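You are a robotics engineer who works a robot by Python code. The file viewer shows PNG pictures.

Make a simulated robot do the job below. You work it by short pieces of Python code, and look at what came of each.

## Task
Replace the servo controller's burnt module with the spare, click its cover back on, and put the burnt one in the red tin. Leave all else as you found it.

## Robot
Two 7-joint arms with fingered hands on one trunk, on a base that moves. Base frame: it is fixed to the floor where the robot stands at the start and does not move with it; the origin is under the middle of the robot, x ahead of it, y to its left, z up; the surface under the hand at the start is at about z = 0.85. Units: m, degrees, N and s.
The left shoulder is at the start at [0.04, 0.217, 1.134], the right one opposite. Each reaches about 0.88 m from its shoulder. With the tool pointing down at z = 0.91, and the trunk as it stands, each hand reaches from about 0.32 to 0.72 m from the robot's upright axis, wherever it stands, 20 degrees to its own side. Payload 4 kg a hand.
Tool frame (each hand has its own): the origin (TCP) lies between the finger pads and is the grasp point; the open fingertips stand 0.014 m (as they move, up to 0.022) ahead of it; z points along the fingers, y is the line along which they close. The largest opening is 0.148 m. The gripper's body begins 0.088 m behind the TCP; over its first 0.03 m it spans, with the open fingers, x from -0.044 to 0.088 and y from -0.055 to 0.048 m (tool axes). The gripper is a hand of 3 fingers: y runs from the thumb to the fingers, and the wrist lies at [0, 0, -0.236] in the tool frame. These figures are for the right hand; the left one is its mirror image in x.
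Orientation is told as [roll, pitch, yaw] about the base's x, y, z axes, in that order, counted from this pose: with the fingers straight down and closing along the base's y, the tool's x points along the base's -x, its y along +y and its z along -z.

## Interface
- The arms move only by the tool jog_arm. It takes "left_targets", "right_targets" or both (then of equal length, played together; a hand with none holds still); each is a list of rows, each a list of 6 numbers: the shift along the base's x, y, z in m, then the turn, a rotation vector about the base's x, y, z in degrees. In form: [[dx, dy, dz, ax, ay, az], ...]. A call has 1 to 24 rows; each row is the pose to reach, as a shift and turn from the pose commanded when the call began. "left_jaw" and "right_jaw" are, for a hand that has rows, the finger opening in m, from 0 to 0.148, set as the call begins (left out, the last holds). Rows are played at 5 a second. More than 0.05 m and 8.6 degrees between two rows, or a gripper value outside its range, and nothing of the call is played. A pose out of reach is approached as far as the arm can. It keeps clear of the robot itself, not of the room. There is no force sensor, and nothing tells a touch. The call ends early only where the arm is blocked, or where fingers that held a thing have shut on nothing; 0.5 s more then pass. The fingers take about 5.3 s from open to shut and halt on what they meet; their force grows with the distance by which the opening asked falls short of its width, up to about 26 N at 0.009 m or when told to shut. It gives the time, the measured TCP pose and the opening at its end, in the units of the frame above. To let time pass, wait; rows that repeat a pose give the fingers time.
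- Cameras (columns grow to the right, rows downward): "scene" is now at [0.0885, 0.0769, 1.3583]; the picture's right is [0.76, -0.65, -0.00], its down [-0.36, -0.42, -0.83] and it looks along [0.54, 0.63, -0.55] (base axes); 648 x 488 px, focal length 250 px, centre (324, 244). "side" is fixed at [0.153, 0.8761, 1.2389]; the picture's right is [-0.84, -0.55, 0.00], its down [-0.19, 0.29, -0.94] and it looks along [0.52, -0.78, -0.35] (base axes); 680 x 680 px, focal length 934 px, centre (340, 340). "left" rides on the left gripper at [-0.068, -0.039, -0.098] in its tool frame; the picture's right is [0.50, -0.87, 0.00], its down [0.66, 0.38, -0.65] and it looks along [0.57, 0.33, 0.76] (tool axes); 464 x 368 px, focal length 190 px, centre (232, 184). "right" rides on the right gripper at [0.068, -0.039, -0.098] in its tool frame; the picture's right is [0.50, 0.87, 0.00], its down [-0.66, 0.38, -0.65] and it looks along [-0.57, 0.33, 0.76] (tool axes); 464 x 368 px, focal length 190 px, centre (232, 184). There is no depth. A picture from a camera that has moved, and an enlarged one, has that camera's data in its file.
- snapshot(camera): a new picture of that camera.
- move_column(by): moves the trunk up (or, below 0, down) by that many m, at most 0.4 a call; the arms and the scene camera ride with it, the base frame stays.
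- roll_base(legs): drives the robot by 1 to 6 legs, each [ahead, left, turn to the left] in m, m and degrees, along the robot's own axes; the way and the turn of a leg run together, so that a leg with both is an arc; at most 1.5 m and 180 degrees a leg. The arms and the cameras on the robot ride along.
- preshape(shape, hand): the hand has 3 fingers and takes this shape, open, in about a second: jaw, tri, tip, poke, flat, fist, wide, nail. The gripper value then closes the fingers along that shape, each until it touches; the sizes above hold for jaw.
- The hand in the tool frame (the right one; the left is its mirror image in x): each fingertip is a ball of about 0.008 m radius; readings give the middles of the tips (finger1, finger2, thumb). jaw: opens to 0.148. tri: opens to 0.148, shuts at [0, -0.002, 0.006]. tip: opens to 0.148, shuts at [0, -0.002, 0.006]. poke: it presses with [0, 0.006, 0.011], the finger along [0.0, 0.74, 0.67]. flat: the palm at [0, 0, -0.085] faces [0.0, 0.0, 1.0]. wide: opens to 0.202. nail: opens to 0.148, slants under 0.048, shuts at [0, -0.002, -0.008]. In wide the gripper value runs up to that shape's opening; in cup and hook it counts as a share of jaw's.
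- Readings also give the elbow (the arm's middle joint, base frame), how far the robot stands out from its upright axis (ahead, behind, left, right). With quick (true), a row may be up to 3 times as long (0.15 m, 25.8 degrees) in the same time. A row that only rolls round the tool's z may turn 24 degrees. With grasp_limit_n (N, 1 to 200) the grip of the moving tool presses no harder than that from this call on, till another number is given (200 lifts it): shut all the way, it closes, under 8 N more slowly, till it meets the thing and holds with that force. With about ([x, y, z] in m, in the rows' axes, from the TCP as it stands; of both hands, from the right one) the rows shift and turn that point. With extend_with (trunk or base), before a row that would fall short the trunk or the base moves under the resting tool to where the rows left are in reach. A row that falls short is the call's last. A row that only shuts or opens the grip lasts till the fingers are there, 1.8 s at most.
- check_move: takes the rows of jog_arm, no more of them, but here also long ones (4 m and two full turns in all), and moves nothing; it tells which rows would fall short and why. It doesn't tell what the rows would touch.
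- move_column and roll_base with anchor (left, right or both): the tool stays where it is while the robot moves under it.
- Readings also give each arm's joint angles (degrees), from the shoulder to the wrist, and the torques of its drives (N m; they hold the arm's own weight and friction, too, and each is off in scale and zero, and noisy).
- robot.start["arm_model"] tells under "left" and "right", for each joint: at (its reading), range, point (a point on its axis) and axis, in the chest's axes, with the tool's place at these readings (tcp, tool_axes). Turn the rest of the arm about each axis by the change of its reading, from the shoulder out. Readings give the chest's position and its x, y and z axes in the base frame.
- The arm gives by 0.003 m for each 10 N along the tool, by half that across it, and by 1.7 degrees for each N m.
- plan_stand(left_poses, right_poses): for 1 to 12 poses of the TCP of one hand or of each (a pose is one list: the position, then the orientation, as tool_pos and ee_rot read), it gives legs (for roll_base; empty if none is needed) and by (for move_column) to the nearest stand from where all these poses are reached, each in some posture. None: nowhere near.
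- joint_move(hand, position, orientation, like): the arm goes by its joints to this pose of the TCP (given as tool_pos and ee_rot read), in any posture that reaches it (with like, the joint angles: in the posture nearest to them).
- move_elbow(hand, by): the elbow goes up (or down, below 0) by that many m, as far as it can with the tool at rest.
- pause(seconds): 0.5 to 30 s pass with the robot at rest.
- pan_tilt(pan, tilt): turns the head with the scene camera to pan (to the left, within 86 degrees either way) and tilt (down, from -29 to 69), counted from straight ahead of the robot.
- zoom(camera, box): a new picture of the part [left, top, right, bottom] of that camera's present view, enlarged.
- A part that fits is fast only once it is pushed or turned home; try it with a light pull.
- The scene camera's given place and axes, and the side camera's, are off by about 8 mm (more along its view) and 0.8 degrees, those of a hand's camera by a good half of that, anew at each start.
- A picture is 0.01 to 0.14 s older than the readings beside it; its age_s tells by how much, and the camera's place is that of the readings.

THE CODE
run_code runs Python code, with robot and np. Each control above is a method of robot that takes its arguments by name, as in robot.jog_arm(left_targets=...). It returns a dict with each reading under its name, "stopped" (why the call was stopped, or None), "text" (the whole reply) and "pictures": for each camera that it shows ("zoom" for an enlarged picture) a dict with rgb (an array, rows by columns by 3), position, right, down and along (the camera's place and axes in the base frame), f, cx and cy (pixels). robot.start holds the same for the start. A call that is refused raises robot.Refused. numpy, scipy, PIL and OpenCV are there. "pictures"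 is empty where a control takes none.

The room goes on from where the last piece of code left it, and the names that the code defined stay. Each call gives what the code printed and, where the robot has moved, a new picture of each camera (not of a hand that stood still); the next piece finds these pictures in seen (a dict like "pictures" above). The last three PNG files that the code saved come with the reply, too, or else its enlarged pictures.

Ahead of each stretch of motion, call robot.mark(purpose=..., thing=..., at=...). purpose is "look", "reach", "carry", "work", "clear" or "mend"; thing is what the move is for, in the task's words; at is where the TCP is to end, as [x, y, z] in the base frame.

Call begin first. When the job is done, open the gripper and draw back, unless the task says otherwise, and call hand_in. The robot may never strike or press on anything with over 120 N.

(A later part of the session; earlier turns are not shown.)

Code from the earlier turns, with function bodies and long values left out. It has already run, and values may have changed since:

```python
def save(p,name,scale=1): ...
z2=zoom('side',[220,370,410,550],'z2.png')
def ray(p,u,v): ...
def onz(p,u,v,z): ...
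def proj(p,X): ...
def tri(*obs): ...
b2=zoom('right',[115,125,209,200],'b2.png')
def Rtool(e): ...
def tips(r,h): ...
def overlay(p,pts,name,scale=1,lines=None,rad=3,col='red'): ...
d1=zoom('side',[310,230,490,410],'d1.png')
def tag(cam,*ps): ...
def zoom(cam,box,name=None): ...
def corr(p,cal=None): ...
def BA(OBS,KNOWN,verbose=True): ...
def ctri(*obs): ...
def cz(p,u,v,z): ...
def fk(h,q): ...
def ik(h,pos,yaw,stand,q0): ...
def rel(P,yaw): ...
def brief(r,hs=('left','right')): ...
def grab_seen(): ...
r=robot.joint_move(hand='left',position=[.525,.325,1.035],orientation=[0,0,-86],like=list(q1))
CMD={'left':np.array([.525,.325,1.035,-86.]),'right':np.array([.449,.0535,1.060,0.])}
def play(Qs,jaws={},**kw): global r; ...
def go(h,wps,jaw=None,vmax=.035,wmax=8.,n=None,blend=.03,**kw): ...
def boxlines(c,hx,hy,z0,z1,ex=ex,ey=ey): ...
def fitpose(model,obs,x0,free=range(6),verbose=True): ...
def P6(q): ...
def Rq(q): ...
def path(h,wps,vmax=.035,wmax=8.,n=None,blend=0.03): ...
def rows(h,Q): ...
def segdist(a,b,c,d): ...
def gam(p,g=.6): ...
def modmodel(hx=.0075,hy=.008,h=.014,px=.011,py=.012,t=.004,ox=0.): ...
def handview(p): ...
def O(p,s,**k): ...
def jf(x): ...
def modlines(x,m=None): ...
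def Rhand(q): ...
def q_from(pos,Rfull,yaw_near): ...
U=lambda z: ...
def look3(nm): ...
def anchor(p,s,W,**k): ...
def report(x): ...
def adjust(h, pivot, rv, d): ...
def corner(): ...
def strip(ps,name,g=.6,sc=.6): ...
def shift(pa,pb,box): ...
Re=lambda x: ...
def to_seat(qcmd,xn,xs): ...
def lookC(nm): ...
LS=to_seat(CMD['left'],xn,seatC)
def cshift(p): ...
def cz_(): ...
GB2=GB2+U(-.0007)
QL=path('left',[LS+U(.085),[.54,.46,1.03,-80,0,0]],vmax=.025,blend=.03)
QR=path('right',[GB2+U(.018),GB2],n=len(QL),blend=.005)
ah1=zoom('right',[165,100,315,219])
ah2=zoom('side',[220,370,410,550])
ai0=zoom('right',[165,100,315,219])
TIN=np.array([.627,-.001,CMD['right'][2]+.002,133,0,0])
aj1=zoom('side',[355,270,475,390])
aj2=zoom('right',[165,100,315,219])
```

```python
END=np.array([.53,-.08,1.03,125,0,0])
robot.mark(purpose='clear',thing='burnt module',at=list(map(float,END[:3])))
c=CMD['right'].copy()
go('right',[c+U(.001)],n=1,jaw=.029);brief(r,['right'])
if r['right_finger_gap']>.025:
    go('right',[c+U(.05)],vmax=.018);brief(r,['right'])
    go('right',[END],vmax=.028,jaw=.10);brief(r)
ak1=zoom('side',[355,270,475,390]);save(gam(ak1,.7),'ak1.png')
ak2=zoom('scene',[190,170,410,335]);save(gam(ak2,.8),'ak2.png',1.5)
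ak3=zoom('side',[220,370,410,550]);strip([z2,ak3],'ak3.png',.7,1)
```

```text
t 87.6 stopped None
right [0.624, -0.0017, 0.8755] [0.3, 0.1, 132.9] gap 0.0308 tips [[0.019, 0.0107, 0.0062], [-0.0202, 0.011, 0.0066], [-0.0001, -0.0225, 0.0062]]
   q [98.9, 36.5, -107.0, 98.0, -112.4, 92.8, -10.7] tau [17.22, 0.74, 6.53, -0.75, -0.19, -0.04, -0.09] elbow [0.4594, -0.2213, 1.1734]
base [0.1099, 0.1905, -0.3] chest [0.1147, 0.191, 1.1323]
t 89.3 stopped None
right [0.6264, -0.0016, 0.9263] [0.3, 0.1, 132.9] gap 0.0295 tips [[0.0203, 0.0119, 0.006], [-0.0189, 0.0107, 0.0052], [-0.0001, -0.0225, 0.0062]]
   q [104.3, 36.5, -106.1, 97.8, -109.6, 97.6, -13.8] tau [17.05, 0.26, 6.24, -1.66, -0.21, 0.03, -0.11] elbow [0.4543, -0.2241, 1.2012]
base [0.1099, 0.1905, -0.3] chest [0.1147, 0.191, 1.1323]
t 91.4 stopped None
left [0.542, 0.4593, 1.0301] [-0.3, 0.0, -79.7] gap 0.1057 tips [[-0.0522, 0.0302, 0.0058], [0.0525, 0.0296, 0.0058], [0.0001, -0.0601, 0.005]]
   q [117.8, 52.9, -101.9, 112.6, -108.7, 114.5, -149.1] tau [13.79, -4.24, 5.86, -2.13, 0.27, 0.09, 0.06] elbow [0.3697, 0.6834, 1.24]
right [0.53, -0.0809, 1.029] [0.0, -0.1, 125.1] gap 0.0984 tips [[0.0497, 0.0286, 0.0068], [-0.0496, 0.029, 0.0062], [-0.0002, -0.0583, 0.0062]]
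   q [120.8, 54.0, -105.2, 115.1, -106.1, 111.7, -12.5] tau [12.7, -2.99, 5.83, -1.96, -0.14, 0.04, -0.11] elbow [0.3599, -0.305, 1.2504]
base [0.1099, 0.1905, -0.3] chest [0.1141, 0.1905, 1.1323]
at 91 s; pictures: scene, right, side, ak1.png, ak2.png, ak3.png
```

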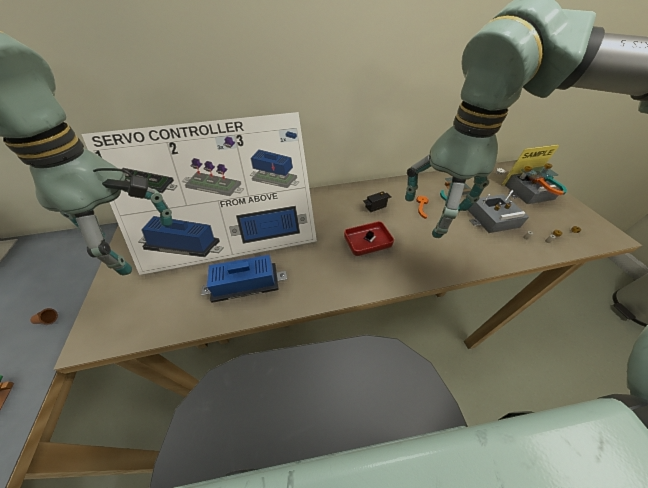

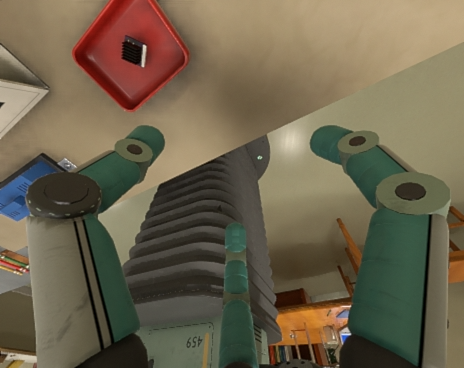

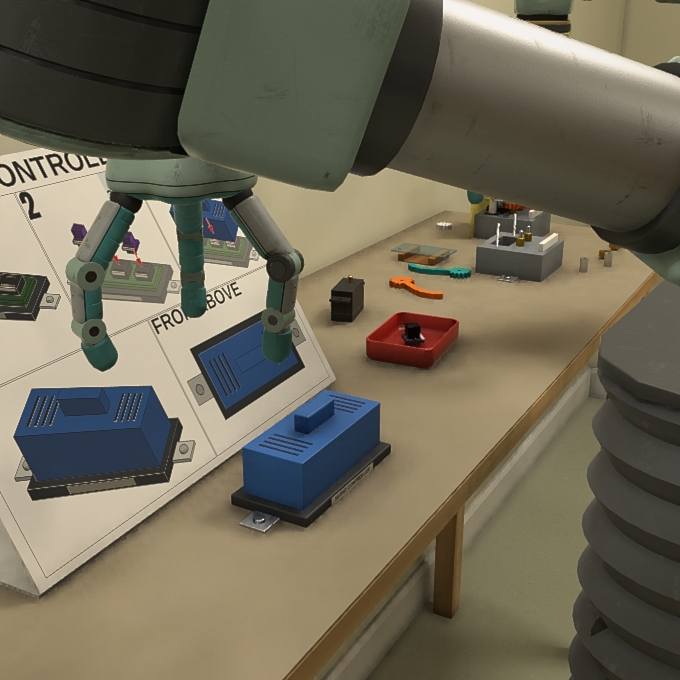

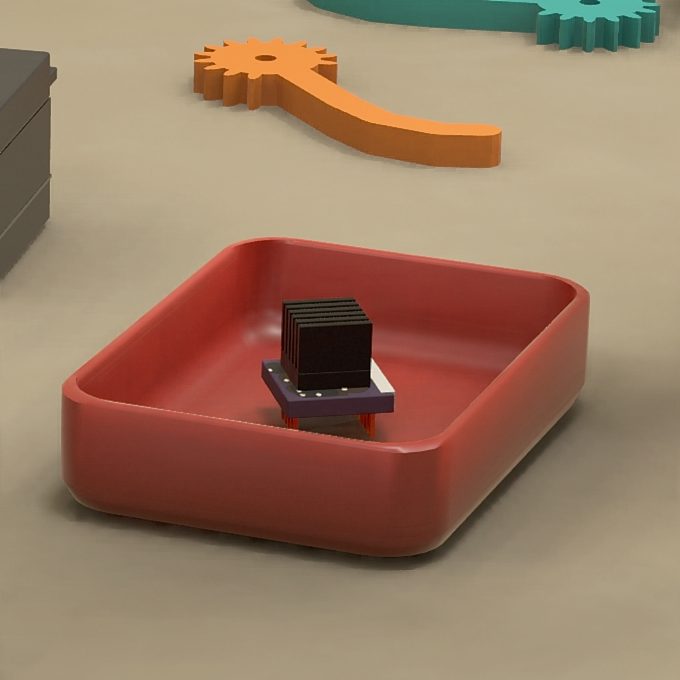

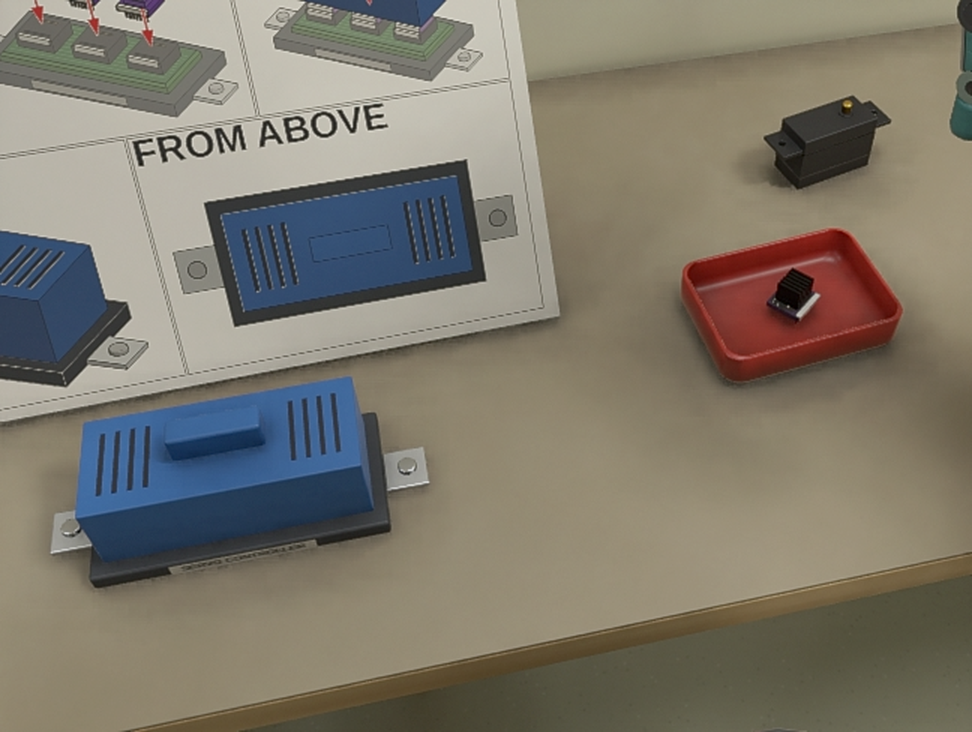

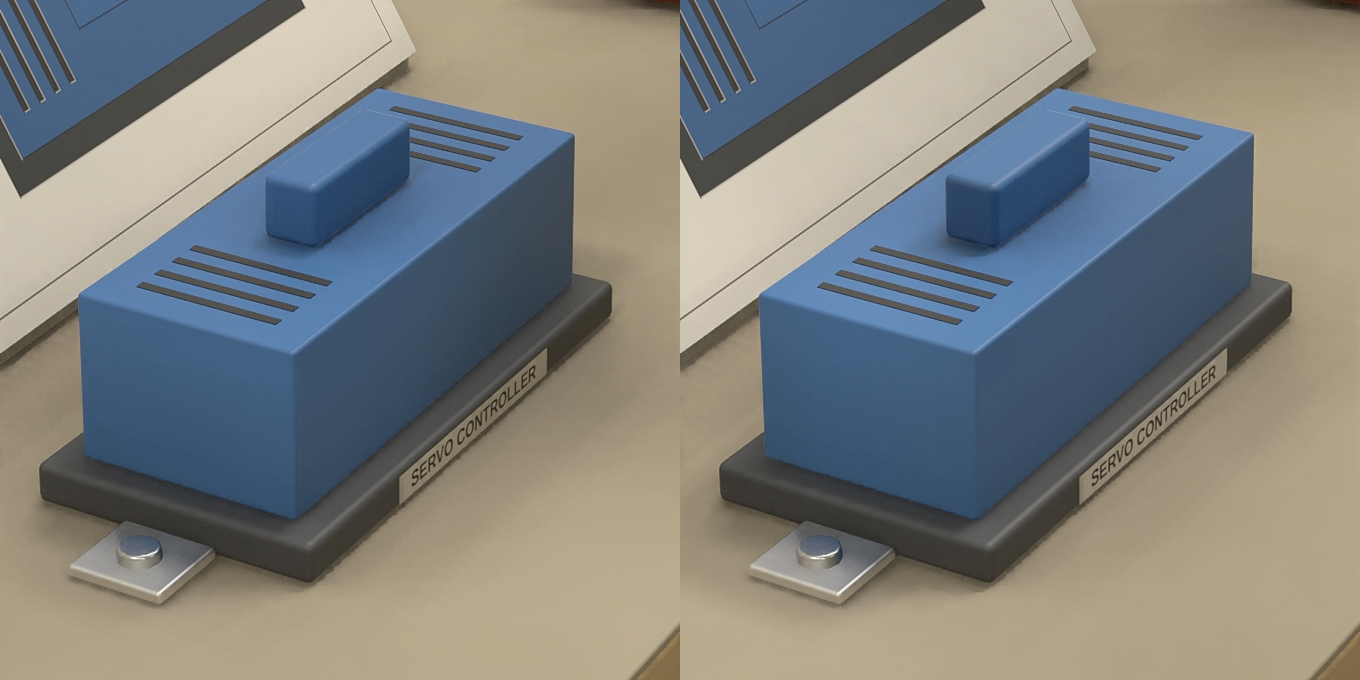

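Request:
hand_in()

```text
Handed in.
```

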